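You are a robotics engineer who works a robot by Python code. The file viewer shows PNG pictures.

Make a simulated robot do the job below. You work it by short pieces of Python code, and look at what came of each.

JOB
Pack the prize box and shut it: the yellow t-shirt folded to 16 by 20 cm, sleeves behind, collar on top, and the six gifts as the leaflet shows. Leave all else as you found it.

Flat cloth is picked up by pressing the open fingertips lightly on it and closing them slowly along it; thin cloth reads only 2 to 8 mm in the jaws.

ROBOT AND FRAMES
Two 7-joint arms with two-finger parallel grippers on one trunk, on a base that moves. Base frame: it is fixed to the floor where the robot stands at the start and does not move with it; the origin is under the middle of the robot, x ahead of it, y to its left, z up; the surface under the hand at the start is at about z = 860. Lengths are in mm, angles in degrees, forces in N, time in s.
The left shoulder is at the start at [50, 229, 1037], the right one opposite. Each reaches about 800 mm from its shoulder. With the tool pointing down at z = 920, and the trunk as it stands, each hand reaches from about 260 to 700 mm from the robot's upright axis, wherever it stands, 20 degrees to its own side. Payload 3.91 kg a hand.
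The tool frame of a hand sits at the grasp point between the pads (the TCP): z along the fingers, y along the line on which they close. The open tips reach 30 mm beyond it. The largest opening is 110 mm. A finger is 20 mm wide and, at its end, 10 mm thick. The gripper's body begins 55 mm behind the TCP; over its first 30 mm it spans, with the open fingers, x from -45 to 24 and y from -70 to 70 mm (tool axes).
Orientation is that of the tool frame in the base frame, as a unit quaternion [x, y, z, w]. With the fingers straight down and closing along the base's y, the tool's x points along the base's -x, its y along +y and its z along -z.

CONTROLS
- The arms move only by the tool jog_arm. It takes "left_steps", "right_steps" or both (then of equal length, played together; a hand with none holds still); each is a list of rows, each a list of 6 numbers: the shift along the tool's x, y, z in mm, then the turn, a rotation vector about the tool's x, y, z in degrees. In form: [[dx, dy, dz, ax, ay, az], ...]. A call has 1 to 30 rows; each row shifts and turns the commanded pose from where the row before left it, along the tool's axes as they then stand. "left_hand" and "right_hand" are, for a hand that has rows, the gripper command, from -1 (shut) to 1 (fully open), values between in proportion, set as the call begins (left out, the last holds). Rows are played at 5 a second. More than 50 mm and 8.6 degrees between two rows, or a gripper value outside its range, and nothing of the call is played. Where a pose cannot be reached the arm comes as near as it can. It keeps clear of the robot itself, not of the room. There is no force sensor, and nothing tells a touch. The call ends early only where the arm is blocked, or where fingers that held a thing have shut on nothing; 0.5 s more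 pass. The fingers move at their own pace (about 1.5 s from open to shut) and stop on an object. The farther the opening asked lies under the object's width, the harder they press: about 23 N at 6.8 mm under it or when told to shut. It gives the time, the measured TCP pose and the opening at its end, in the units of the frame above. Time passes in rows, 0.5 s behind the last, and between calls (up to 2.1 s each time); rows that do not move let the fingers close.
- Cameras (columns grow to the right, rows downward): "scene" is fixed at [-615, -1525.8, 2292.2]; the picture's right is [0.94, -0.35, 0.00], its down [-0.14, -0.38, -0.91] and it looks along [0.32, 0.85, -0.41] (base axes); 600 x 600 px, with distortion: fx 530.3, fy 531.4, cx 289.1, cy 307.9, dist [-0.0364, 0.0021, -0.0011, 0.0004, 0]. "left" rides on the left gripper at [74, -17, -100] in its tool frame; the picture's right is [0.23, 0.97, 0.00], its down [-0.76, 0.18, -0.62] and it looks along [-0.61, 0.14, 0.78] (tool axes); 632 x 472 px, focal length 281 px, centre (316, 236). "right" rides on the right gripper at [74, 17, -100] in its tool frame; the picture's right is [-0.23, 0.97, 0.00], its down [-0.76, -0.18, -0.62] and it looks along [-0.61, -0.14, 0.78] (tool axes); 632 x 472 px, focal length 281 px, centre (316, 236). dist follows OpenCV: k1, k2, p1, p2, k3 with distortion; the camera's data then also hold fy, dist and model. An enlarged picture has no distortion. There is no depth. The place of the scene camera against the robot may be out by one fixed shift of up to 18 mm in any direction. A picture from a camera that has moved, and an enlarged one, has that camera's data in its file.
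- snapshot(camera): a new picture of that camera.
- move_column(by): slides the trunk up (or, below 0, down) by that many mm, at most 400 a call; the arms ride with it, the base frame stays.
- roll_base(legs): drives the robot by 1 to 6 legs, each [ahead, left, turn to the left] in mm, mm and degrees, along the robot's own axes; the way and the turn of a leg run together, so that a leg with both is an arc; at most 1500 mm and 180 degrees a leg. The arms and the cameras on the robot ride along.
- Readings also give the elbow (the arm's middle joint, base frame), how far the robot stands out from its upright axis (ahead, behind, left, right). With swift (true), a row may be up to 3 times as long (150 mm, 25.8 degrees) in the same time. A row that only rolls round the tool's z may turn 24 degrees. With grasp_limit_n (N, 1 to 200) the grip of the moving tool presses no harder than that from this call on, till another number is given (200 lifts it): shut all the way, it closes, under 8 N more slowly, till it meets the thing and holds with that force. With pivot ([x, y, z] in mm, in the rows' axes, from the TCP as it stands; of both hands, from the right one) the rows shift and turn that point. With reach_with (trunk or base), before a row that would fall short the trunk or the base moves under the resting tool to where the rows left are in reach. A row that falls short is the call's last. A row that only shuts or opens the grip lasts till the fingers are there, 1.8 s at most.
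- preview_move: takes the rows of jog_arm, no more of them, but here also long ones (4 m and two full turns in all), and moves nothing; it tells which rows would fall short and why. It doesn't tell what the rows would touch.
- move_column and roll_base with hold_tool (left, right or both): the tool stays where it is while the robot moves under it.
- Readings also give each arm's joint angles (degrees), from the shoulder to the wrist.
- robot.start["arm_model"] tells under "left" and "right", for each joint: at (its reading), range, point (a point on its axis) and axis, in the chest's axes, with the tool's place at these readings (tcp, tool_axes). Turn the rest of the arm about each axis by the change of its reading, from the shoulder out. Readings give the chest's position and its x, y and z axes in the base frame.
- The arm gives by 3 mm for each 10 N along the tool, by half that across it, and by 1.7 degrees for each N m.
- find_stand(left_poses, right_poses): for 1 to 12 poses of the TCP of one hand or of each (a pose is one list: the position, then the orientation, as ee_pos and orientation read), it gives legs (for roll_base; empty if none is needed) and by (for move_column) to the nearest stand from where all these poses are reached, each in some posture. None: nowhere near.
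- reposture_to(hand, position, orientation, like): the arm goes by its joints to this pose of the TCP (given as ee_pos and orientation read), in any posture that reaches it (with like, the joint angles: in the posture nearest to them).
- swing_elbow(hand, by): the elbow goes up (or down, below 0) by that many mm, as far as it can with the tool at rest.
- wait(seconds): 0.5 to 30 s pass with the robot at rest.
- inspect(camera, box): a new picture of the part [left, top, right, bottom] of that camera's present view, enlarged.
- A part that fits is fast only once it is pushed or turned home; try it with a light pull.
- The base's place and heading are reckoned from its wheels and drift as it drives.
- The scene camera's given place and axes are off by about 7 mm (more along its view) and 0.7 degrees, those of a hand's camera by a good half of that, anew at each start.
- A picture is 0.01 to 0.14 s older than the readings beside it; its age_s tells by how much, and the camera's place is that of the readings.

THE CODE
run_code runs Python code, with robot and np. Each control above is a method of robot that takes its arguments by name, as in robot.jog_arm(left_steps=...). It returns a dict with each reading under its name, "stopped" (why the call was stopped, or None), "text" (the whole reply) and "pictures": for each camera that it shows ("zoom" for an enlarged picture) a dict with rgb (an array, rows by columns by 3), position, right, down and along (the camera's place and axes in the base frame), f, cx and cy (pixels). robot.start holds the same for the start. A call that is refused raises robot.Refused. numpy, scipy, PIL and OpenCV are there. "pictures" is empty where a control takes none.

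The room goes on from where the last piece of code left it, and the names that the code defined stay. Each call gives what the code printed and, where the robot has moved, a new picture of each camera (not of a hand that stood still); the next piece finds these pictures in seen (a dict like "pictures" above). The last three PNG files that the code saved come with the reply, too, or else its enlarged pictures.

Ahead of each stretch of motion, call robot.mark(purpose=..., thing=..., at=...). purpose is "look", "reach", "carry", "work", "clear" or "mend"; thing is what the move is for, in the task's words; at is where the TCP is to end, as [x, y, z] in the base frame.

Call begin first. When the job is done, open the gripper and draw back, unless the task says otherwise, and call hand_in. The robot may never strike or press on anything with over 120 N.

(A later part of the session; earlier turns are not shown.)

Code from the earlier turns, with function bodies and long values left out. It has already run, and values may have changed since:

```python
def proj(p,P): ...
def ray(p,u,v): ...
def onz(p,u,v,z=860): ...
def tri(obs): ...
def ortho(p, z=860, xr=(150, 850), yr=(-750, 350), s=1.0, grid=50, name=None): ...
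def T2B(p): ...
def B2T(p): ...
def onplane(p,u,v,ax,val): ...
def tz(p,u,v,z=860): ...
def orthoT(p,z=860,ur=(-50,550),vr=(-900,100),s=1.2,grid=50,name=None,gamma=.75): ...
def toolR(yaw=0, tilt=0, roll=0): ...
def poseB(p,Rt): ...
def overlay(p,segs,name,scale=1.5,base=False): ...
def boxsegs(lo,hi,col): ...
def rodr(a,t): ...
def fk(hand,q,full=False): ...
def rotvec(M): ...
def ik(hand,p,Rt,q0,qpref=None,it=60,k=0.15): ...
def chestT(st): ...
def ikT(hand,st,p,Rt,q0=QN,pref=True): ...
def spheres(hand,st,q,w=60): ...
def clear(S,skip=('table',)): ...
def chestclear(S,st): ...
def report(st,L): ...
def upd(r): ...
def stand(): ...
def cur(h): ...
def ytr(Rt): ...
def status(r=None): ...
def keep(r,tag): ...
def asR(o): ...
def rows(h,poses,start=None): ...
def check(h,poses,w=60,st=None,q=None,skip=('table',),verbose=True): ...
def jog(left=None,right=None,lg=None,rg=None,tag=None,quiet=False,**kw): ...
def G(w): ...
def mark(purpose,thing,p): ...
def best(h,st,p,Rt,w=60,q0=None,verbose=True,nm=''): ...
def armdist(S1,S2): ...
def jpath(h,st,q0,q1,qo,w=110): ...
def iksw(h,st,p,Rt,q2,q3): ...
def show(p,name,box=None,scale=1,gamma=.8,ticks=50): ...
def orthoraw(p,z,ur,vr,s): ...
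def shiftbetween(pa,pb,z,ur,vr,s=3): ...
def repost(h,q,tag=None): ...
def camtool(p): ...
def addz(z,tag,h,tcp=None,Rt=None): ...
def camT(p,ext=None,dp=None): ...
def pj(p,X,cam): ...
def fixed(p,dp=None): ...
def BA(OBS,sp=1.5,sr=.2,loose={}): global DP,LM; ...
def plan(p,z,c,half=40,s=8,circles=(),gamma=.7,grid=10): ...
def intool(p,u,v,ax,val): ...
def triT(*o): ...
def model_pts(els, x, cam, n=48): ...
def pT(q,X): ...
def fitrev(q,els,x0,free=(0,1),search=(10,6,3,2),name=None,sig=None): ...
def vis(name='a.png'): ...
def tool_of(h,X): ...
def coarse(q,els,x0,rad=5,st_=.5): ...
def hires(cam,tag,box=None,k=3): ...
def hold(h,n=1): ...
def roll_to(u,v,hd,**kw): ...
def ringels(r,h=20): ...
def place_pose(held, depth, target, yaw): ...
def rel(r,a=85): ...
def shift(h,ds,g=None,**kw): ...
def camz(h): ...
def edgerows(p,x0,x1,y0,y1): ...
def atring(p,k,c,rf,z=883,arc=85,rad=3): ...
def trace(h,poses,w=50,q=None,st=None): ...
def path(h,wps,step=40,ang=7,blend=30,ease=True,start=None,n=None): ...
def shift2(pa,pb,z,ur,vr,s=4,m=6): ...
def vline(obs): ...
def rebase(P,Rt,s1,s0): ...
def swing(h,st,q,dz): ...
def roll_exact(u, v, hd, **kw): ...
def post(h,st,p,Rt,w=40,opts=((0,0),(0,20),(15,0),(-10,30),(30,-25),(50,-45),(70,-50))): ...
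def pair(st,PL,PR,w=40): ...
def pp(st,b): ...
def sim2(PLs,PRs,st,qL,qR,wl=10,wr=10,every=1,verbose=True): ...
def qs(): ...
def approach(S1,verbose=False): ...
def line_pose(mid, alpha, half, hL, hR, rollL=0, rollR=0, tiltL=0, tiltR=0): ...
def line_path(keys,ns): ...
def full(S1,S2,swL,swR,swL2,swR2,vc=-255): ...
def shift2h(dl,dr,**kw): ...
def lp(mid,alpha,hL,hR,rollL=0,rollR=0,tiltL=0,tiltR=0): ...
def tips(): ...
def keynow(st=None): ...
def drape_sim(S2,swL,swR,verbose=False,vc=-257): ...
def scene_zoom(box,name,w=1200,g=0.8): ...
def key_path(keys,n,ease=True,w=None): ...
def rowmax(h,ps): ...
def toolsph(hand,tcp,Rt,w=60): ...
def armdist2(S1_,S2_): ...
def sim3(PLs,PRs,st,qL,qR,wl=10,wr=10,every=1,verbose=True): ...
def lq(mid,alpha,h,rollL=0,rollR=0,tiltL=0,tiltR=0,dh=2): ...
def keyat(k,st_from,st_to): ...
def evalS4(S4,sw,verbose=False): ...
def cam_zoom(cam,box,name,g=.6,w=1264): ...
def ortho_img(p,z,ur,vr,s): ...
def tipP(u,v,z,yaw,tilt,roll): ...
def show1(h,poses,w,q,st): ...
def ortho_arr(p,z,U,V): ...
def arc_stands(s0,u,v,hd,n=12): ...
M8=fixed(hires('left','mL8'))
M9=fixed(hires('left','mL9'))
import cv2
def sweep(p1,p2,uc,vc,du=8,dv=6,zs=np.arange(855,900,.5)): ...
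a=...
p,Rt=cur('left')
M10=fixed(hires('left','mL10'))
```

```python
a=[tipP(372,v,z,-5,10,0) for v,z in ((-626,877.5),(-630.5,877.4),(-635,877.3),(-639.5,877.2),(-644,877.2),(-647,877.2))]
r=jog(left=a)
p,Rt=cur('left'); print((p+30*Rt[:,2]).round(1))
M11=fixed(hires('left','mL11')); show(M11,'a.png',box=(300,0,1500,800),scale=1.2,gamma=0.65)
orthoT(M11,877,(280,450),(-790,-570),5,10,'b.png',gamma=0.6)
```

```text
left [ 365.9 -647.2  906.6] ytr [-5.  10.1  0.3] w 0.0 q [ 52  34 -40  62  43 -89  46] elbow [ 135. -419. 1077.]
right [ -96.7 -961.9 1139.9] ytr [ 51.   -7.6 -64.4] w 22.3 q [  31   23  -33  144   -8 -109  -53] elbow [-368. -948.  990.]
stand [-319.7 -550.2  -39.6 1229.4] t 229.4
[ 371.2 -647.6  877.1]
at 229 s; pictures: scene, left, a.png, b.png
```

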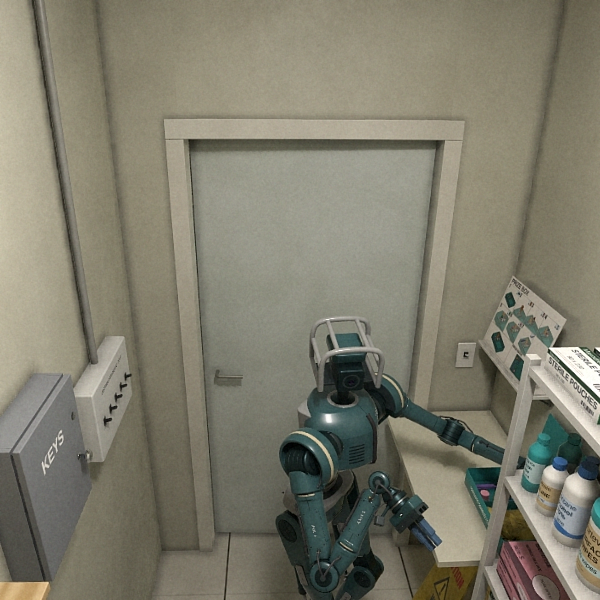

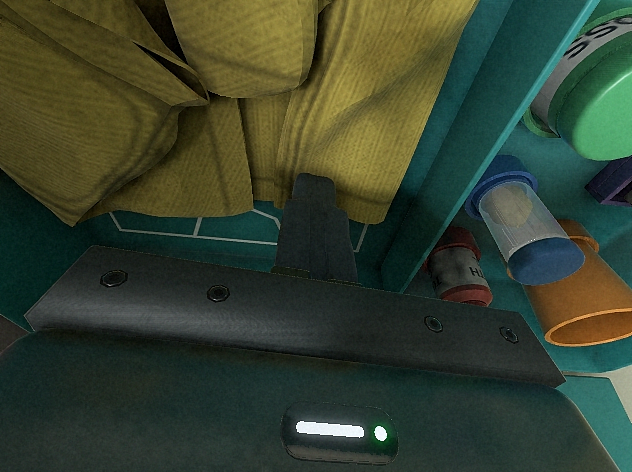

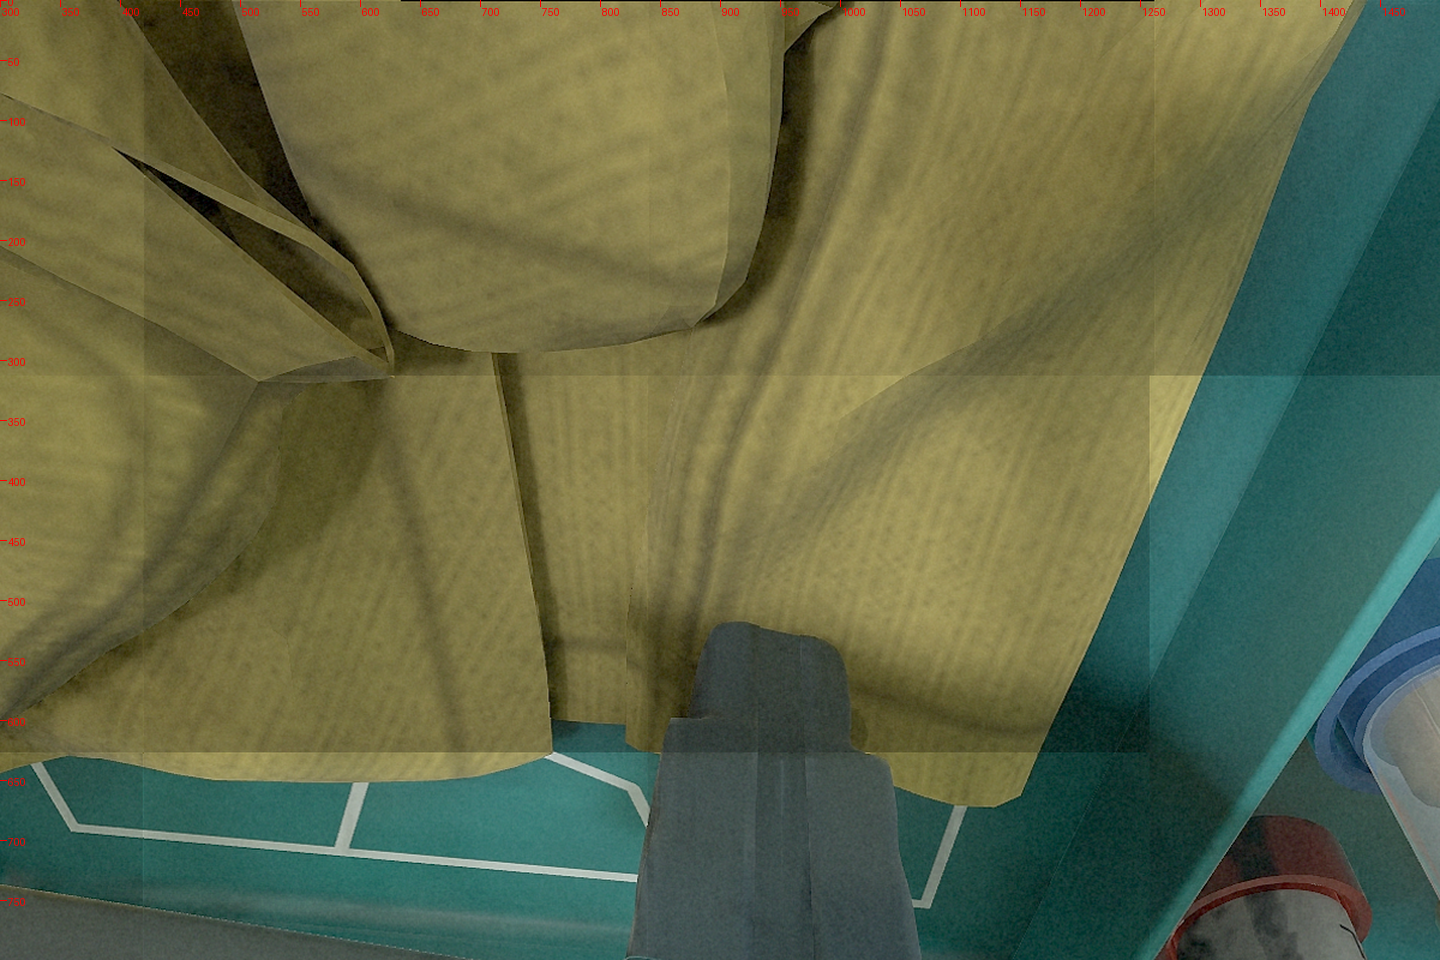

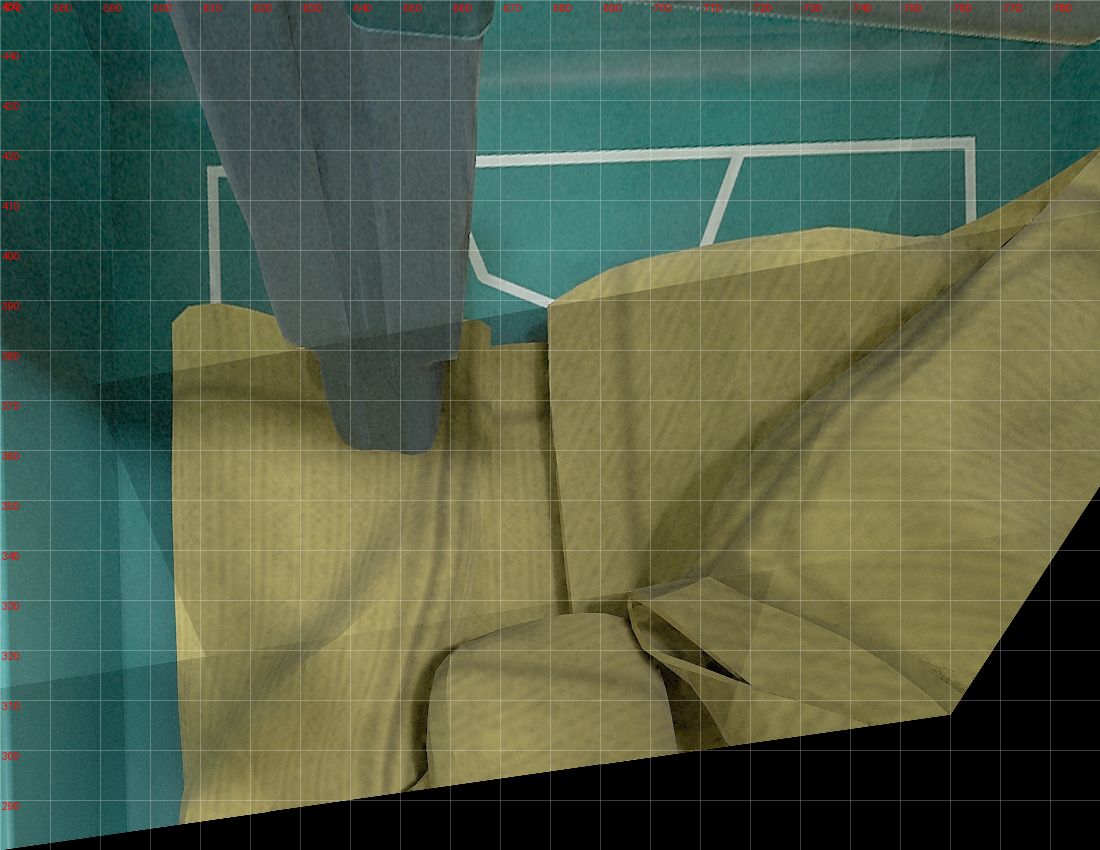

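```python
c=tipP(372,-651,877.3,-5,10,0)
r=jog(left=[c,tipP(372,-651.5,884,-5,10,0),tipP(377,-660,898,-5,11,0)],quiet=True)
mark('mend','yellow t-shirt: right sleeve',[389,-703,904])
a=path('left',[tipP(394,-698,902,-3,14,0),tipP(397,-703,888,-2,15,0)],n=6,blend=10)
show1('left',a[-1:],30,qs()[0],stand())
r=jog(left=a,lg=G(30))
M12=fixed(hires('left','mL12')); show(M12,'a.png',box=(300,0,1500,800),scale=1.2,gamma=0.65)
orthoT(M12,877,(280,450),(-800,-570),5,10,'b.png',gamma=0.6)
```

```text
l [ 397 -703  888] [-2 15  0] [ 60  24 -42  48  36 -83  48] [ 135 -481 1097] (28, 'lid1', 14) 200 0
left [ 389.7 -703.   916.9] ytr [-2.2 14.9  0.2] w 29.9 q [ 60  24 -42  47  36 -83  48] elbow [ 135. -483. 1098.]
right [ -96.7 -961.8 1140. ] ytr [ 51.   -7.6 -64.4] w 22.3 q [  31   23  -33  144   -8 -109  -53] elbow [-368. -948.  990.]
stand [-319.6 -550.1  -39.6 1229.4] t 232.1
at 232 s; pictures: scene, left, a.png, b.png
```

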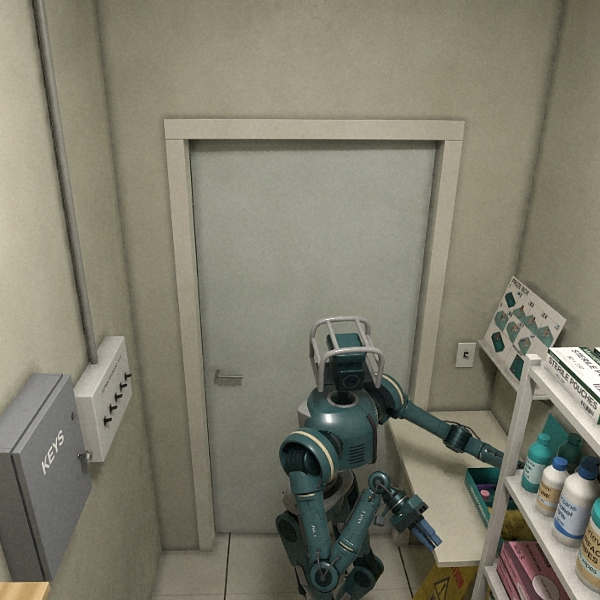

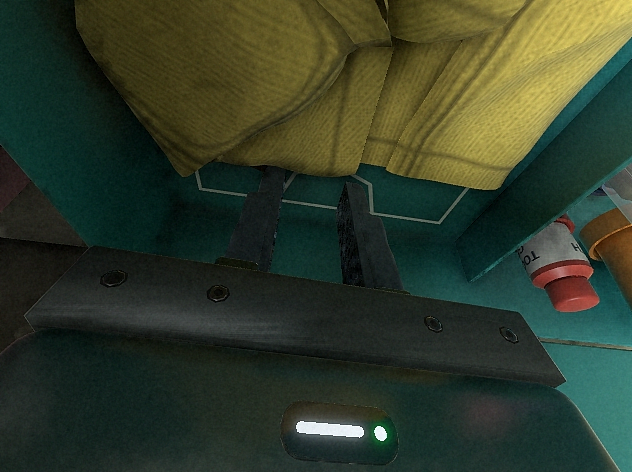

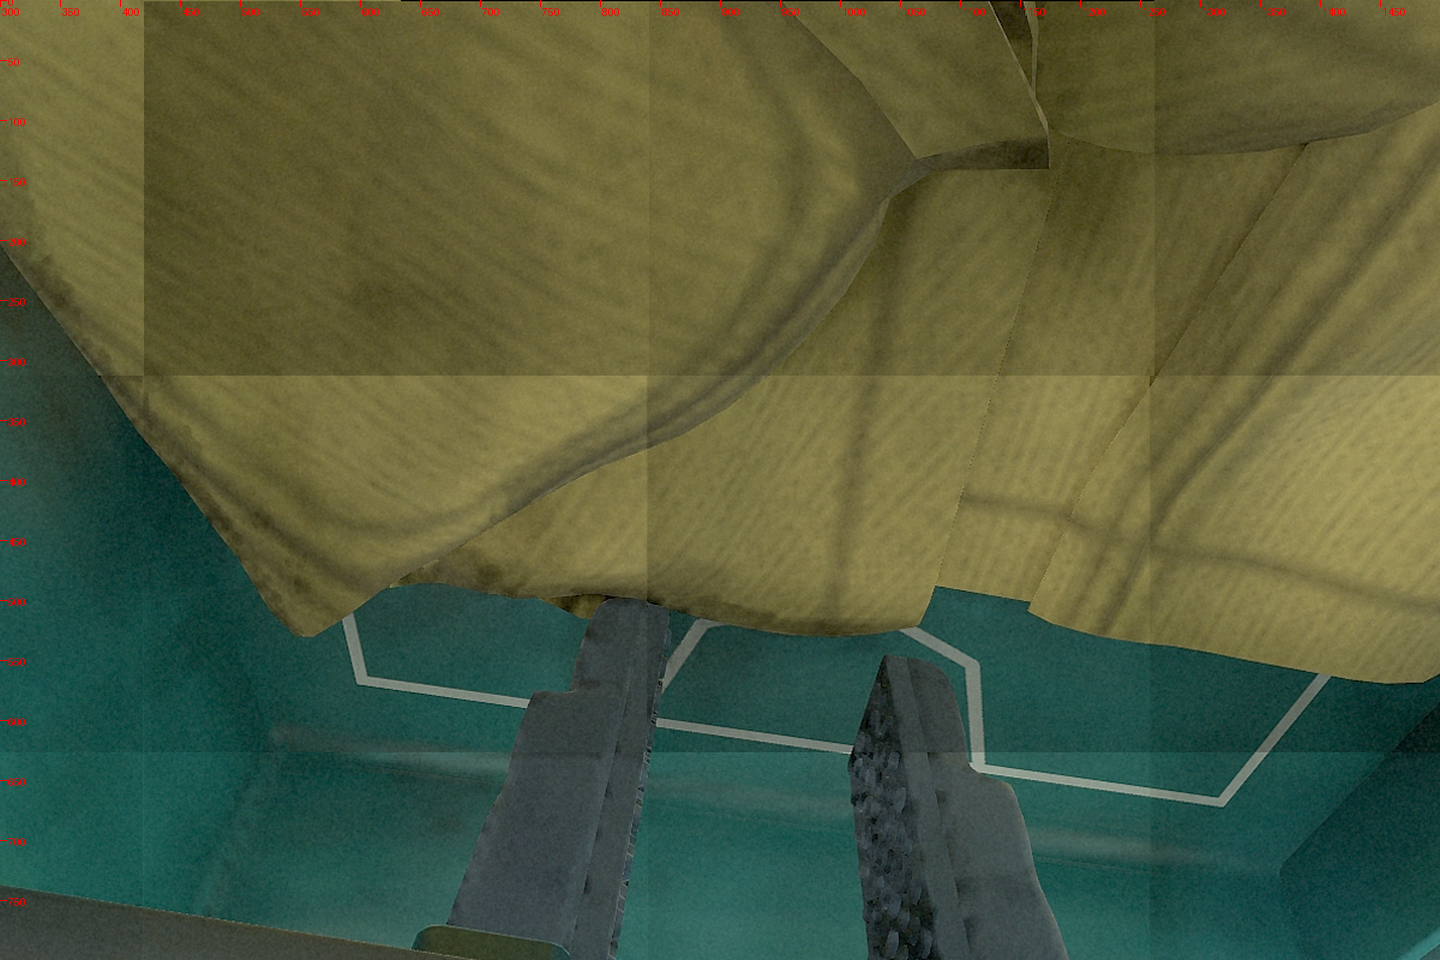

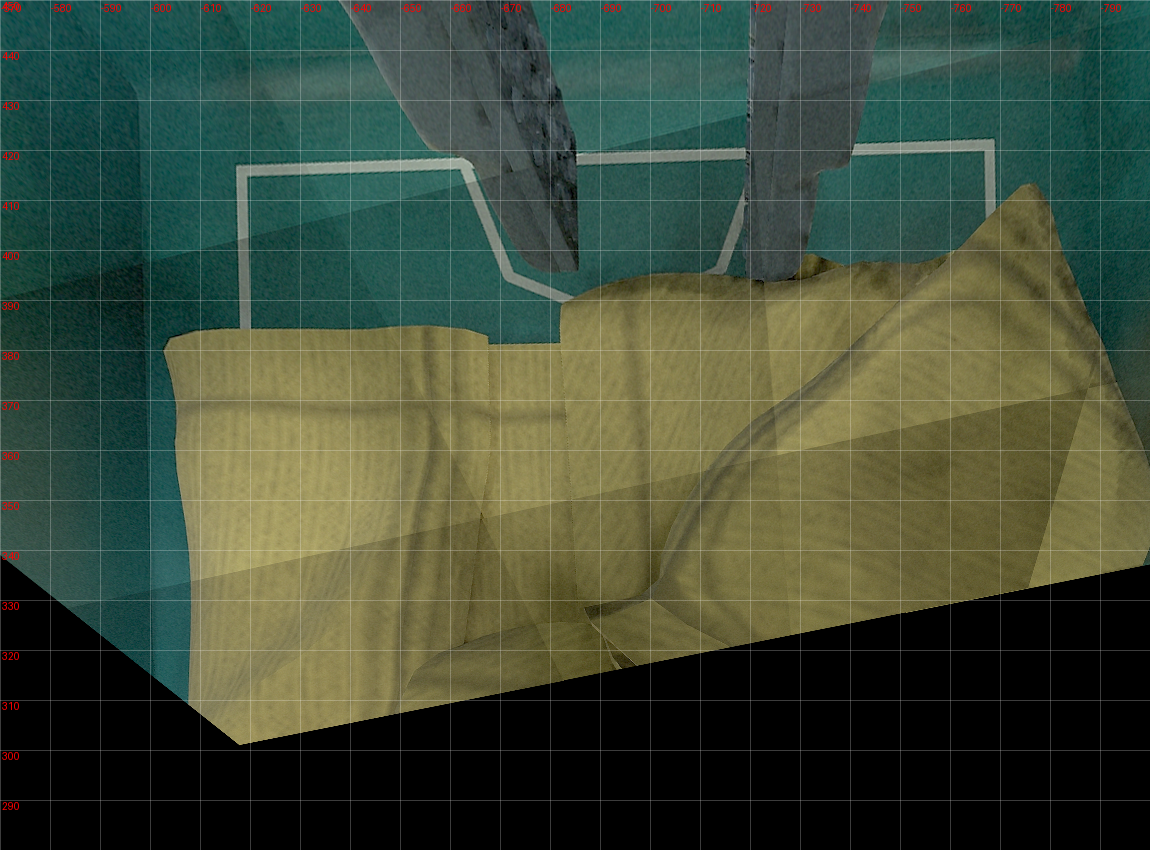

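```python
a=[tipP(394,-706,886,-2,15,0),tipP(393.5,-706.5,880,-2,15,0),tipP(393.5,-706.5,875,-2,15,0),tipP(393.5,-706.5,872.5,-2,15,0)]
r=jog(left=a)
p,Rt=cur('left'); print((p+30*Rt[:,2]).round(1))
M13=fixed(hires('left','mL13',box=(150,60,480,300))); show(M13,'a.png',scale=1.4,gamma=0.6)
```

```text
left [ 385.6 -707.   905. ] ytr [-1.6 15.5 -0.5] w 29.9 q [ 59  23 -42  47  35 -82  49] elbow [ 132. -483. 1091.]
right [ -97.2 -961.6 1140.1] ytr [ 51.   -7.6 -64.4] w 22.3 q [  31   23  -33  144   -8 -109  -53] elbow [-370. -948.  990.]
stand [-320.5 -549.9  -39.6 1229.3] t 233.0
[ 393.6 -707.5  876.1]
at 233 s; pictures: scene, left, a.png
```

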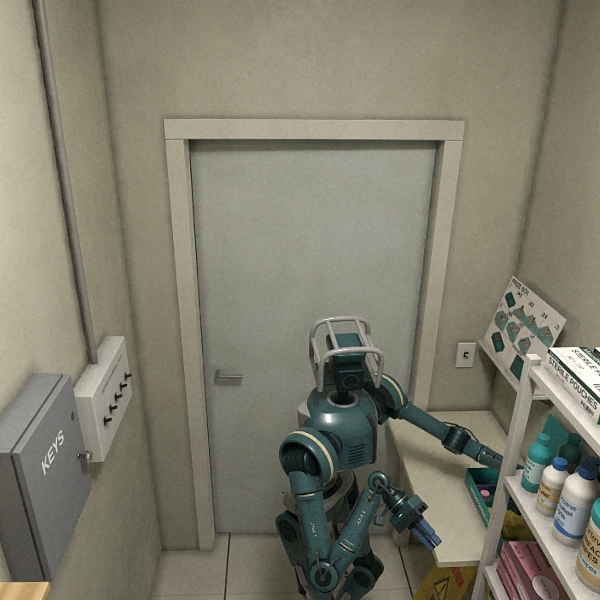

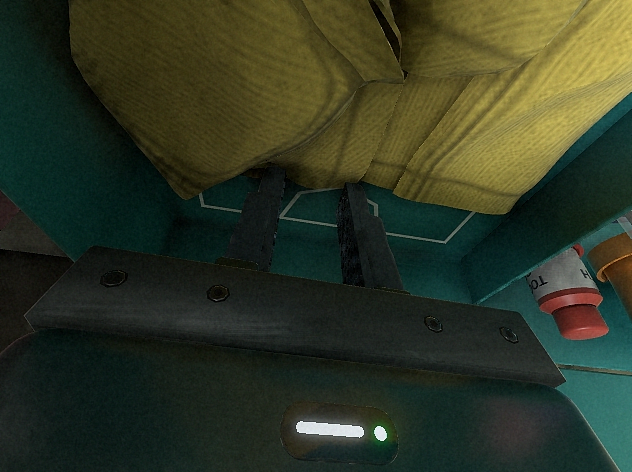

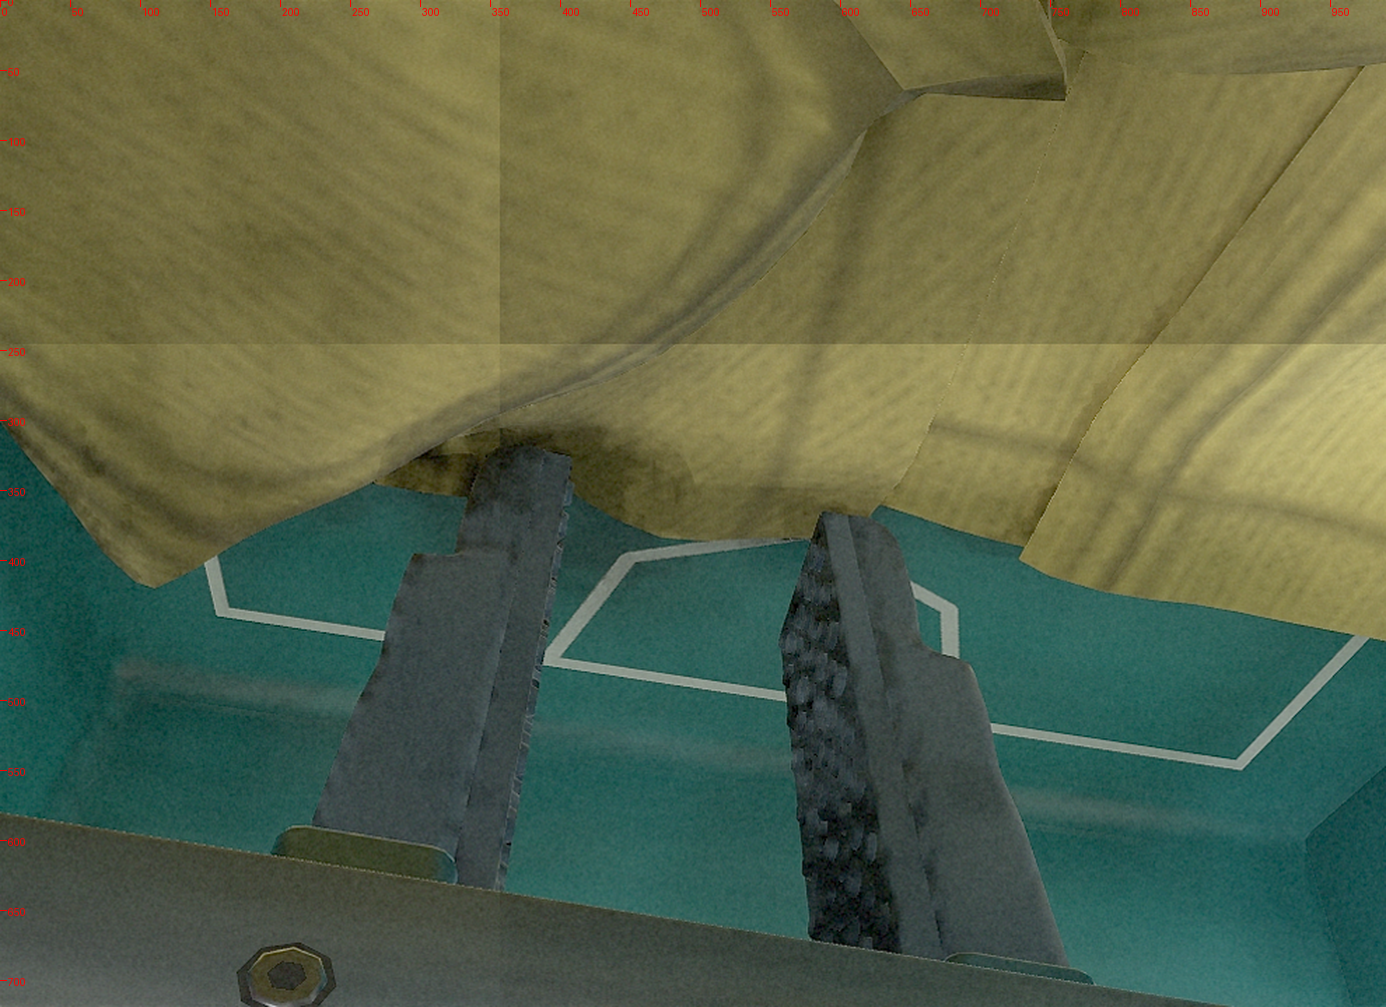

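```python
p,Rt=cur('left'); c=(p+[0,0,1.0],Rt)
r=jog(left=[c]*8,lg=-1,grasp_limit_n=7)
a=[cur('left')]+path('left',[tipP(390,-700,892,-2,15,0)],n=3)
r=jog(left=a,lg=-1,grasp_limit_n=20)
M14=fixed(hires('left','mL14')); show(M14,'a.png',box=(200,0,1700,900),scale=1.1,gamma=0.6)
```

```text
left [ 385.5 -707.   904.3] ytr [-1.9 15.5 -0.5] w 4.1 q [ 58  23 -42  47  35 -81  49] elbow [ 132. -482. 1090.]
right [ -96.7 -961.8 1139.8] ytr [ 51.   -7.6 -64.4] w 22.3 q [  31   23  -33  144   -8 -109  -53] elbow [-368. -948.  990.]
stand [-320.  -550.   -39.6 1229.2] t 235.0
left [ 382.2 -699.8  918.6] ytr [-2.  14.5  0.4] w 3.2 q [ 59  26 -44  51  38 -85  50] elbow [ 137. -473. 1095.]
right [ -96.5 -961.8 1139.5] ytr [ 51.   -7.6 -64.4] w 22.3 q [  32   23  -33  144   -8 -109  -53] elbow [-368. -948.  990.]
stand [-319.7 -550.2  -39.6 1229. ] t 236.2
at 236 s; pictures: scene, left, a.png
```

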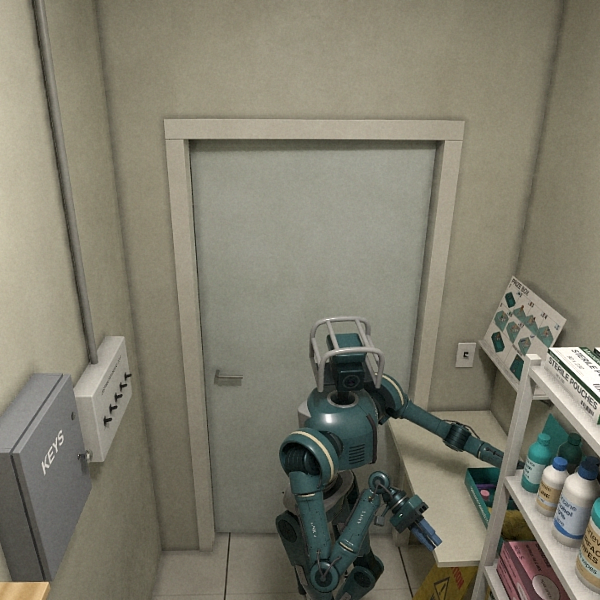

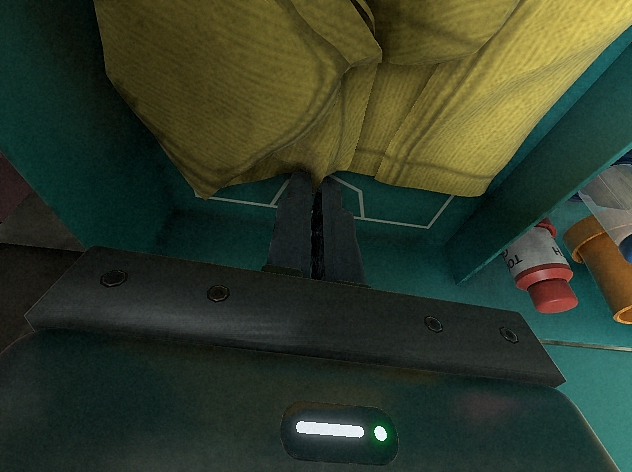

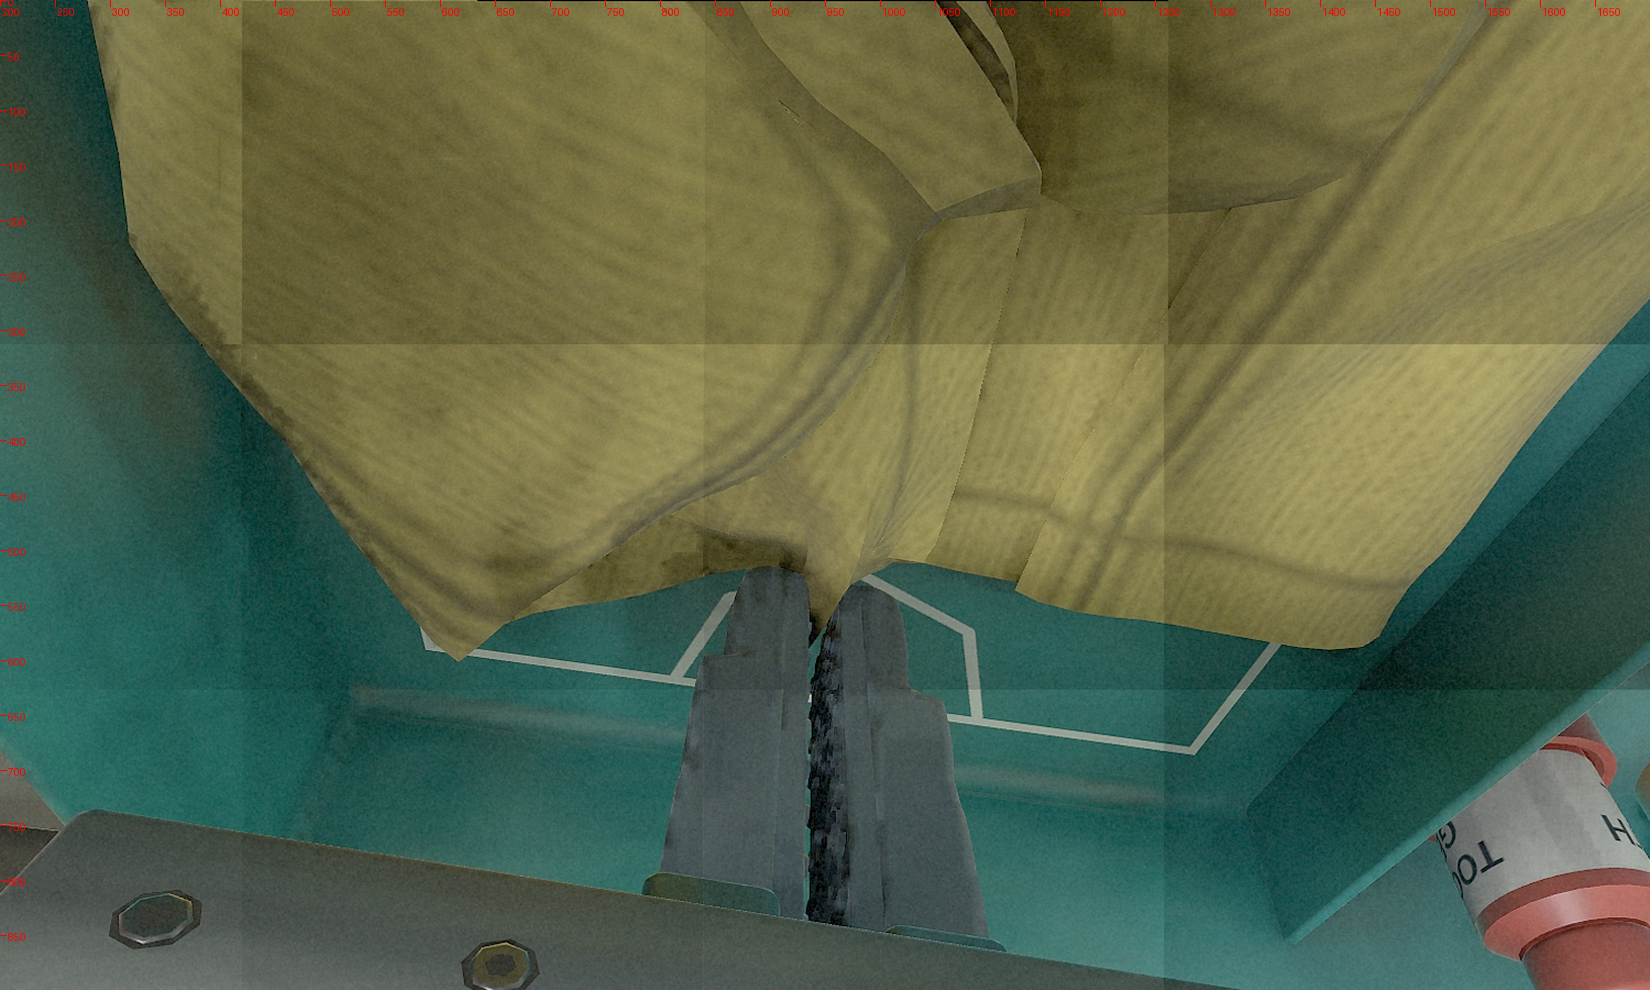

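```python
a=path('left',[tipP(383,-670,893,0,14,0),tipP(372,-648,891,4,13,0)],n=7)
r=jog(left=a)
M15=fixed(hires('left','mL15')); show(M15,'a.png',box=(0,0,1500,900),scale=1.1,gamma=0.6)
orthoT(M15,880,(270,450),(-800,-570),5,10,'b.png',gamma=0.6)
```

```text
left [ 365.1 -648.6  920.6] ytr [ 4.2 13.1 -0.1] w 3.2 q [ 52  34 -40  66  40 -91  58] elbow [ 136. -417. 1078.]
right [ -96.5 -961.8 1139.5] ytr [ 51.   -7.6 -64.4] w 22.3 q [  32   23  -33  144   -8 -109  -53] elbow [-368. -948.  990.]
stand [-319.7 -550.1  -39.6 1229. ] t 238.0
at 238 s; pictures: scene, left, a.png, b.png
```

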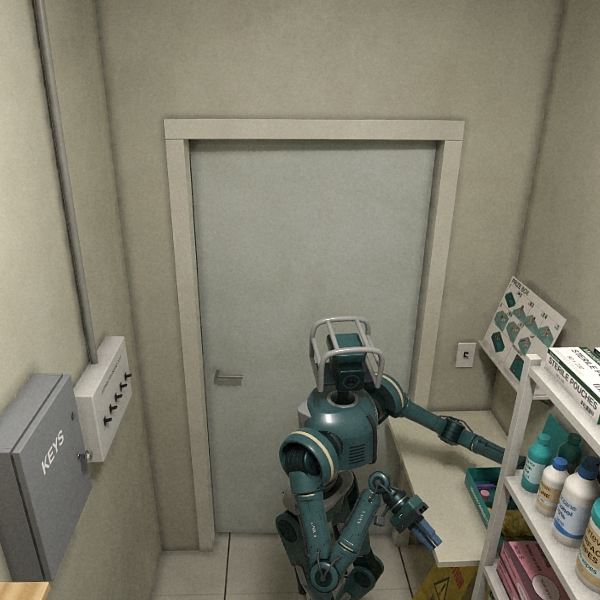

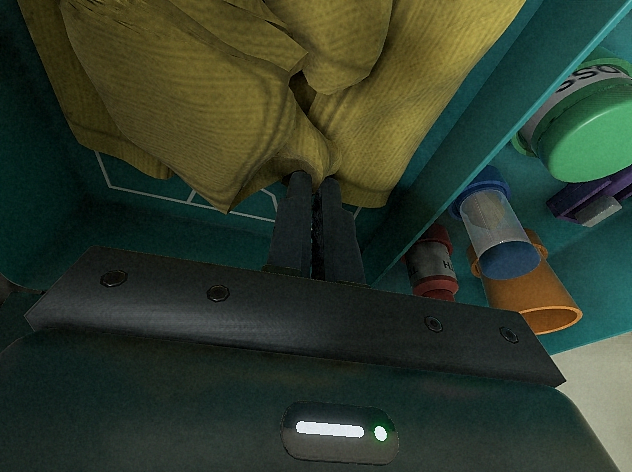

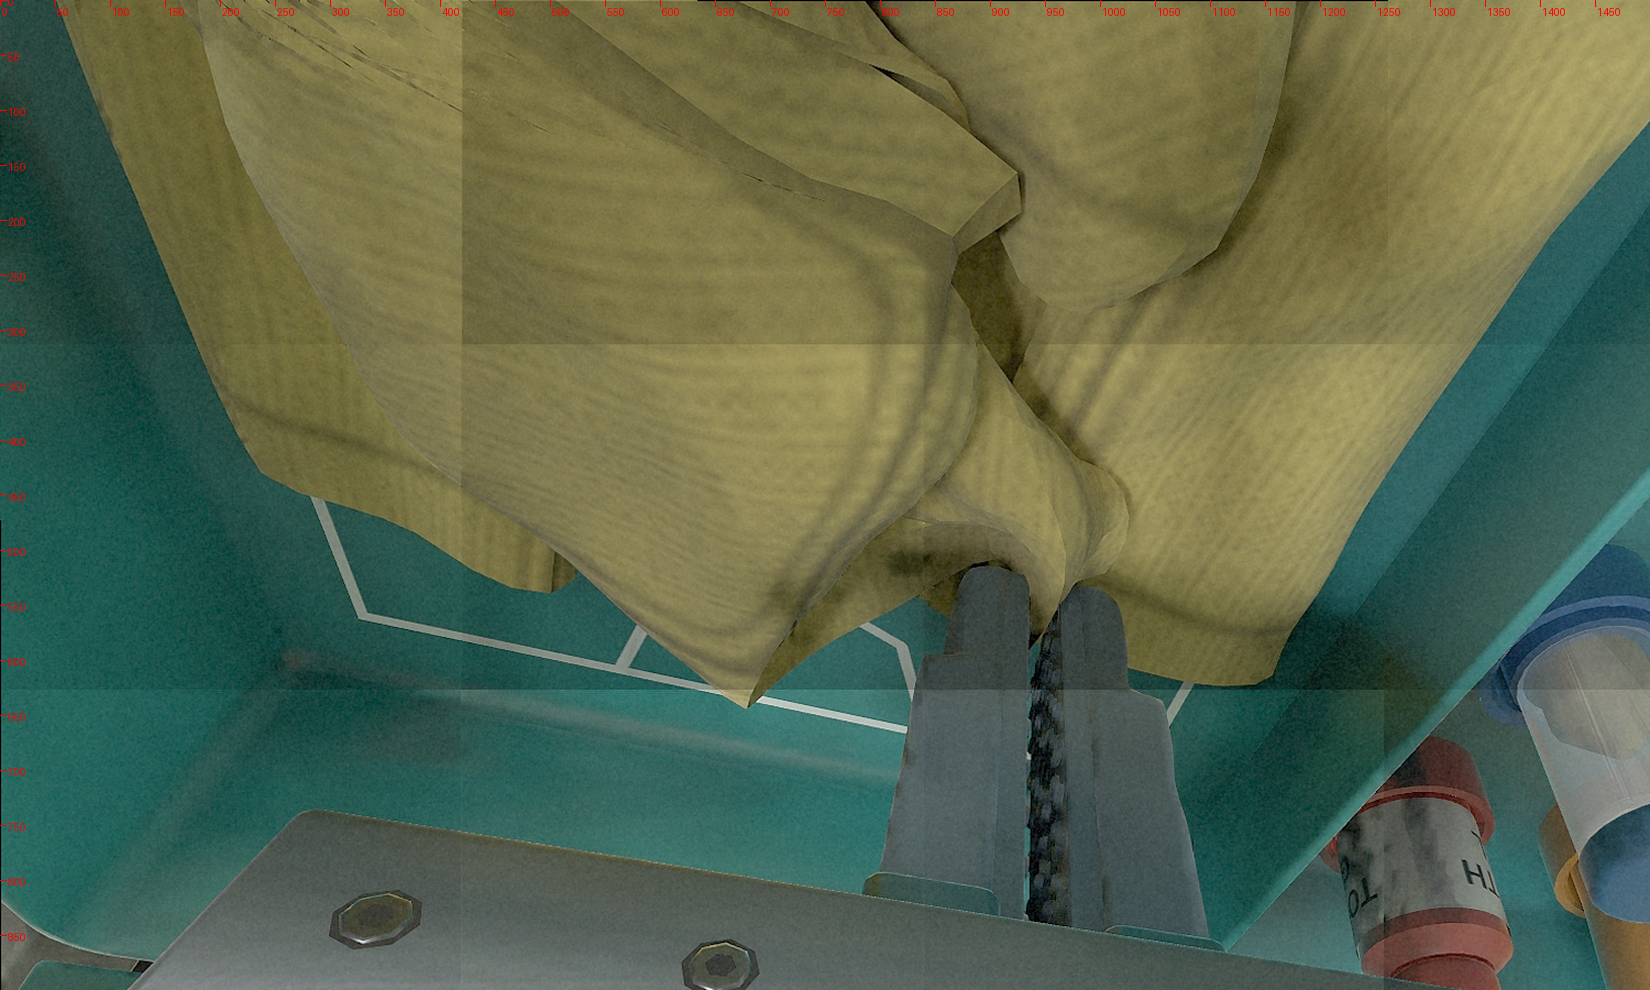

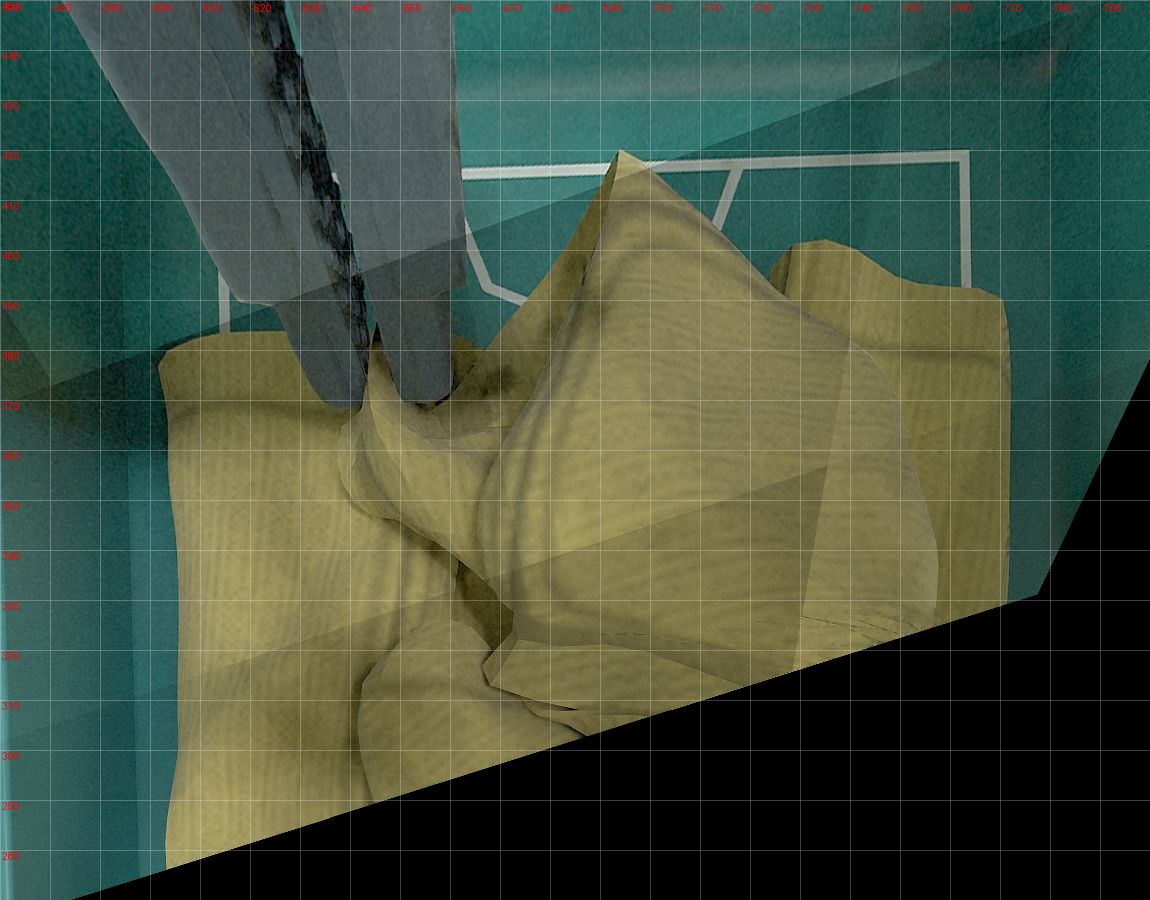

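```python
r=jog(left=[tipP(373,-651,887,4,13,0),tipP(374,-654,884,4,13,0)],quiet=True)
c=tipP(374,-654,884,4,13,0)
r=jog(left=[c,c,tipP(378,-654,893,4,13,0),tipP(384,-657,912,3,13,0),tipP(390,-670,930,2,14,0)],lg=G(22),quiet=True)
mark('mend','yellow t-shirt: right flap at the hem',[386,-752,921])
a=path('left',[tipP(398,-745,932,0,16,-6),tipP(394,-758,893,0,17,-8)],n=8,blend=25)
show1('left',a[-3:],2,qs()[0],stand())
r=jog(left=a,lg=G(0))
M16=fixed(hires('left','mL16')); show(M16,'a.png',box=(300,0,1896,900),scale=1.1,gamma=0.6)
orthoT(M16,877,(270,450),(-800,-570),5,10,'b.png',gamma=0.6)
```

```text
l [ 395 -753  907] [ 0 17 -7] [ 62  20 -41  45  37 -79  52] [ 132 -503 1104] (20, 'boxR', 17) 192 0
  l [ 394 -756  898] [ 0 17 -8] [ 61  20 -42  45  36 -77  53] [ 130 -504 1101] (16, 'boxR', 17) 190 0
  l [ 394 -758  893] [ 0 17 -8] [ 61  20 -42  44  36 -76  53] [ 129 -505 1099] (14, 'boxR', 17) 188 0
left [ 385.1 -753.5  920.9] ytr [-0.2 16.9 -7.7] w 0.0 q [ 61  19 -41  44  36 -77  52] elbow [ 128. -506. 1099.]
right [ -96.5 -961.6 1139.5] ytr [ 51.   -7.6 -64.4] w 22.3 q [  32   23  -33  144   -8 -109  -53] elbow [-368. -948.  990.]
stand [-319.6 -550.   -39.6 1229. ] t 242.1
at 242 s; pictures: scene, left, a.png, b.png
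```

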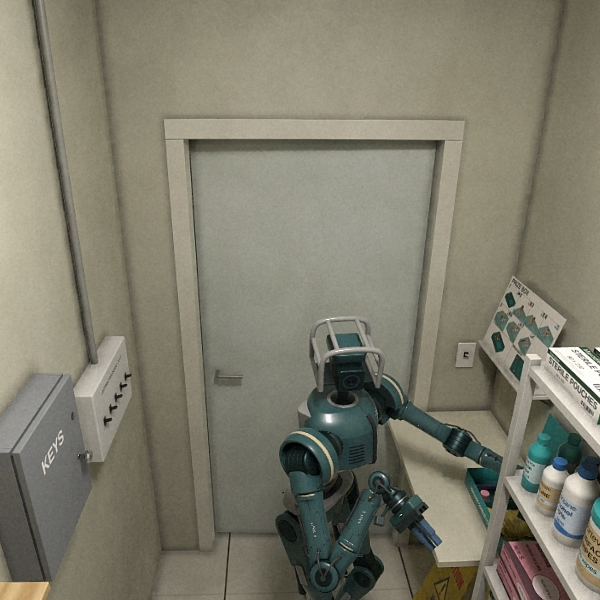

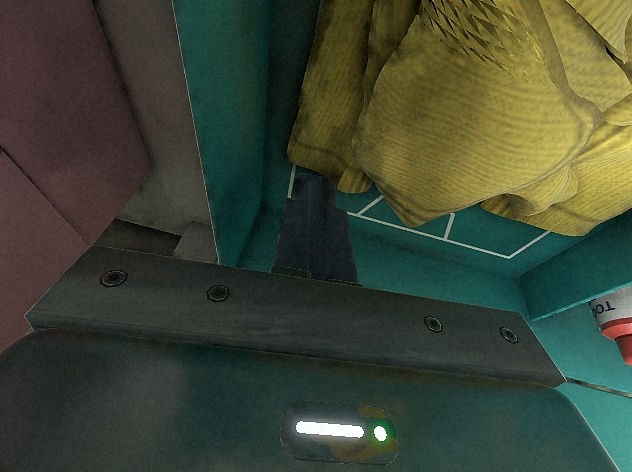

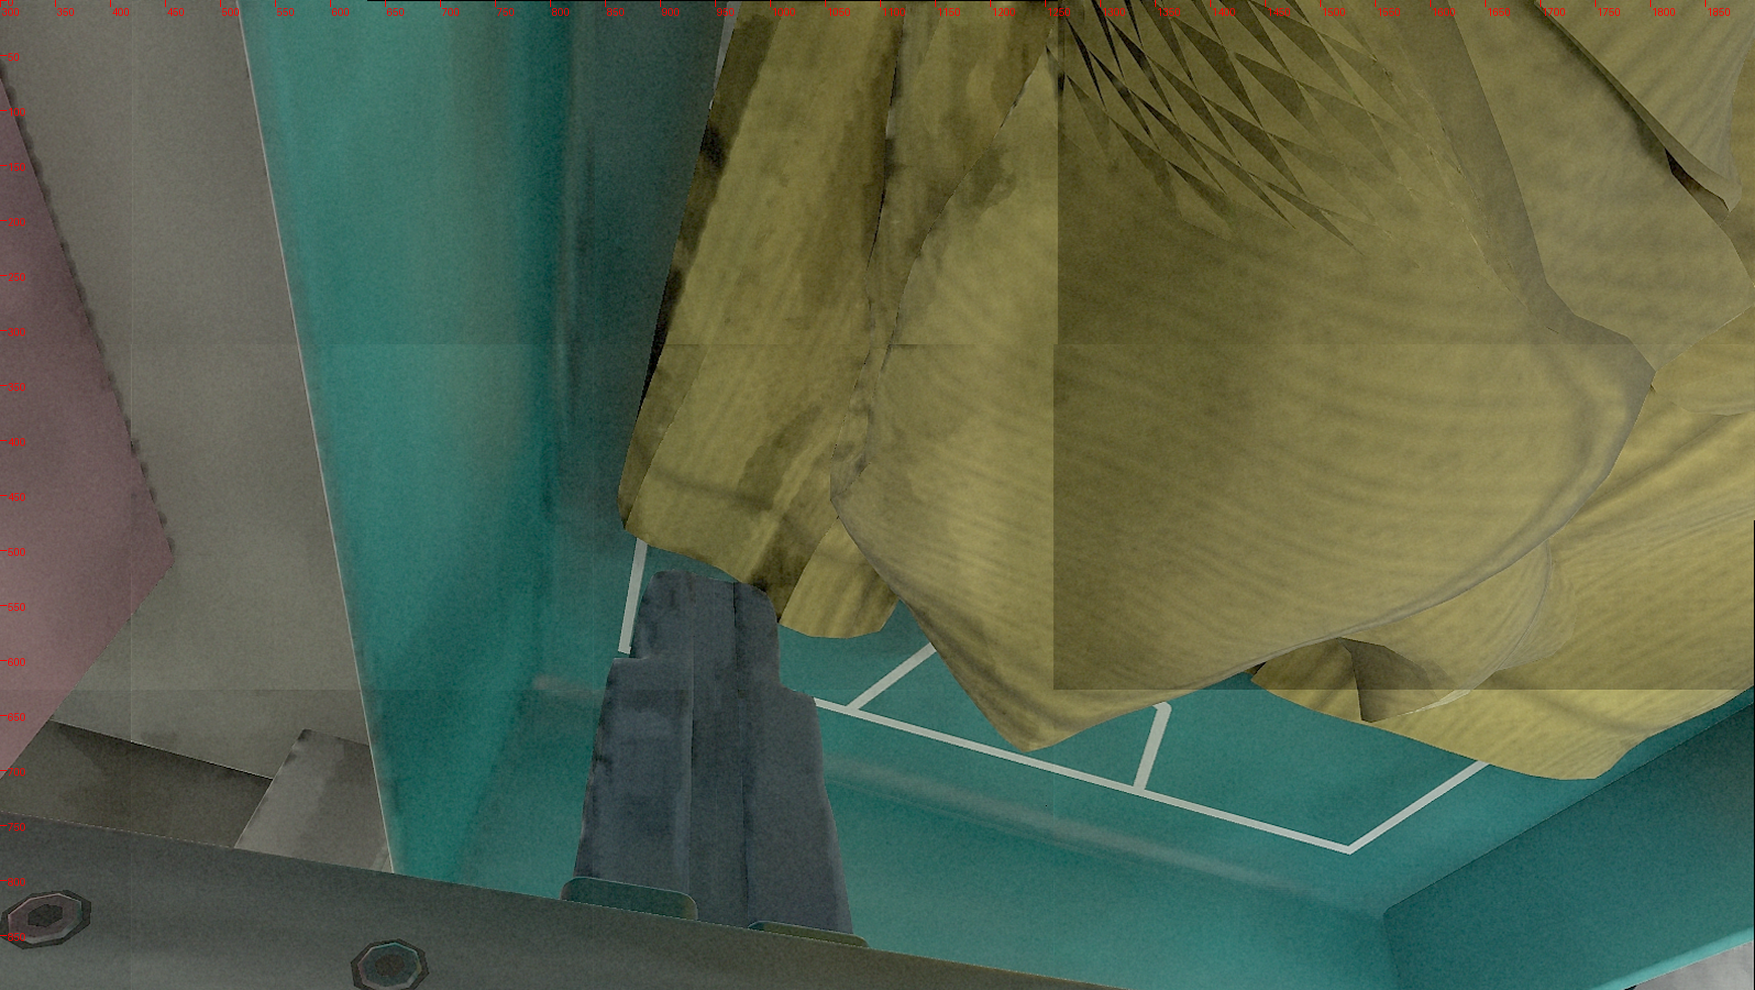

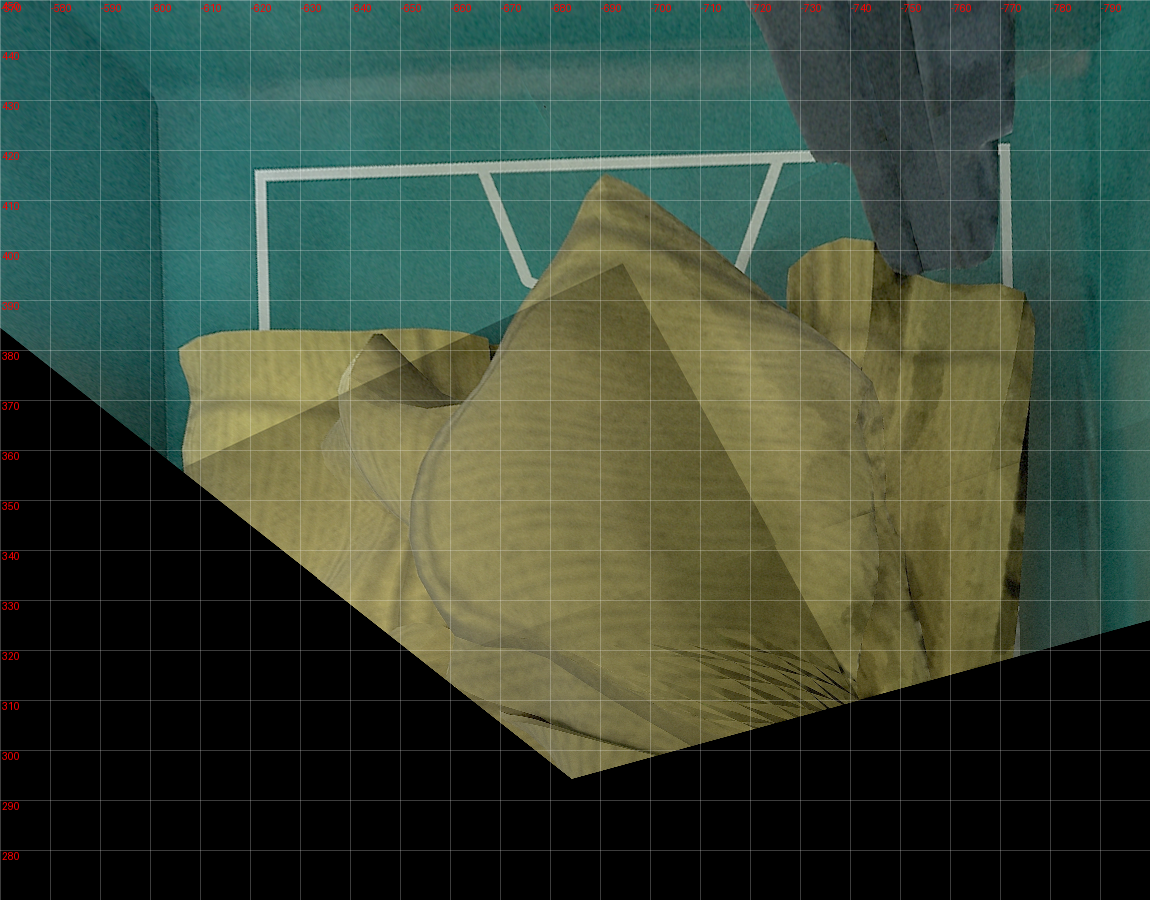

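```python
a=[tipP(388,-766,886,0,14,-5),tipP(386,-768,880,0,13,-4),tipP(386,-768,876.5,0,13,-4)]+[tipP(386,v,876.2,0,13,-4) for v in (-765,-761,-757)]
show1('left',a[2:3],2,qs()[0],stand())
r=jog(left=a)
p,Rt=cur('left'); print((p+30*Rt[:,2]).round(1))
M17=fixed(hires('left','mL17')); 
orthoT(M17,877,(270,450),(-800,-570),5,10,'b.png',gamma=0.6)
```

```text
l [ 386 -768  876] [ 0 13 -4] [ 67  12 -42  27  36 -75  48] [ 119 -547 1122] (-6, 'pink', 13) 176 0
left [ 379.3 -755.5  906.1] ytr [ 0.2 13.3 -4.2] w 0.0 q [ 64  15 -42  34  36 -77  49] elbow [ 124. -530. 1111.]
right [ -96.6 -961.9 1139.4] ytr [ 51.   -7.6 -64.4] w 22.3 q [  32   23  -33  144   -8 -109  -53] elbow [-368. -948.  990.]
stand [-319.8 -550.2  -39.6 1229. ] t 243.7
[ 386.2 -757.5  877. ]
at 244 s; pictures: scene, left, b.png
```

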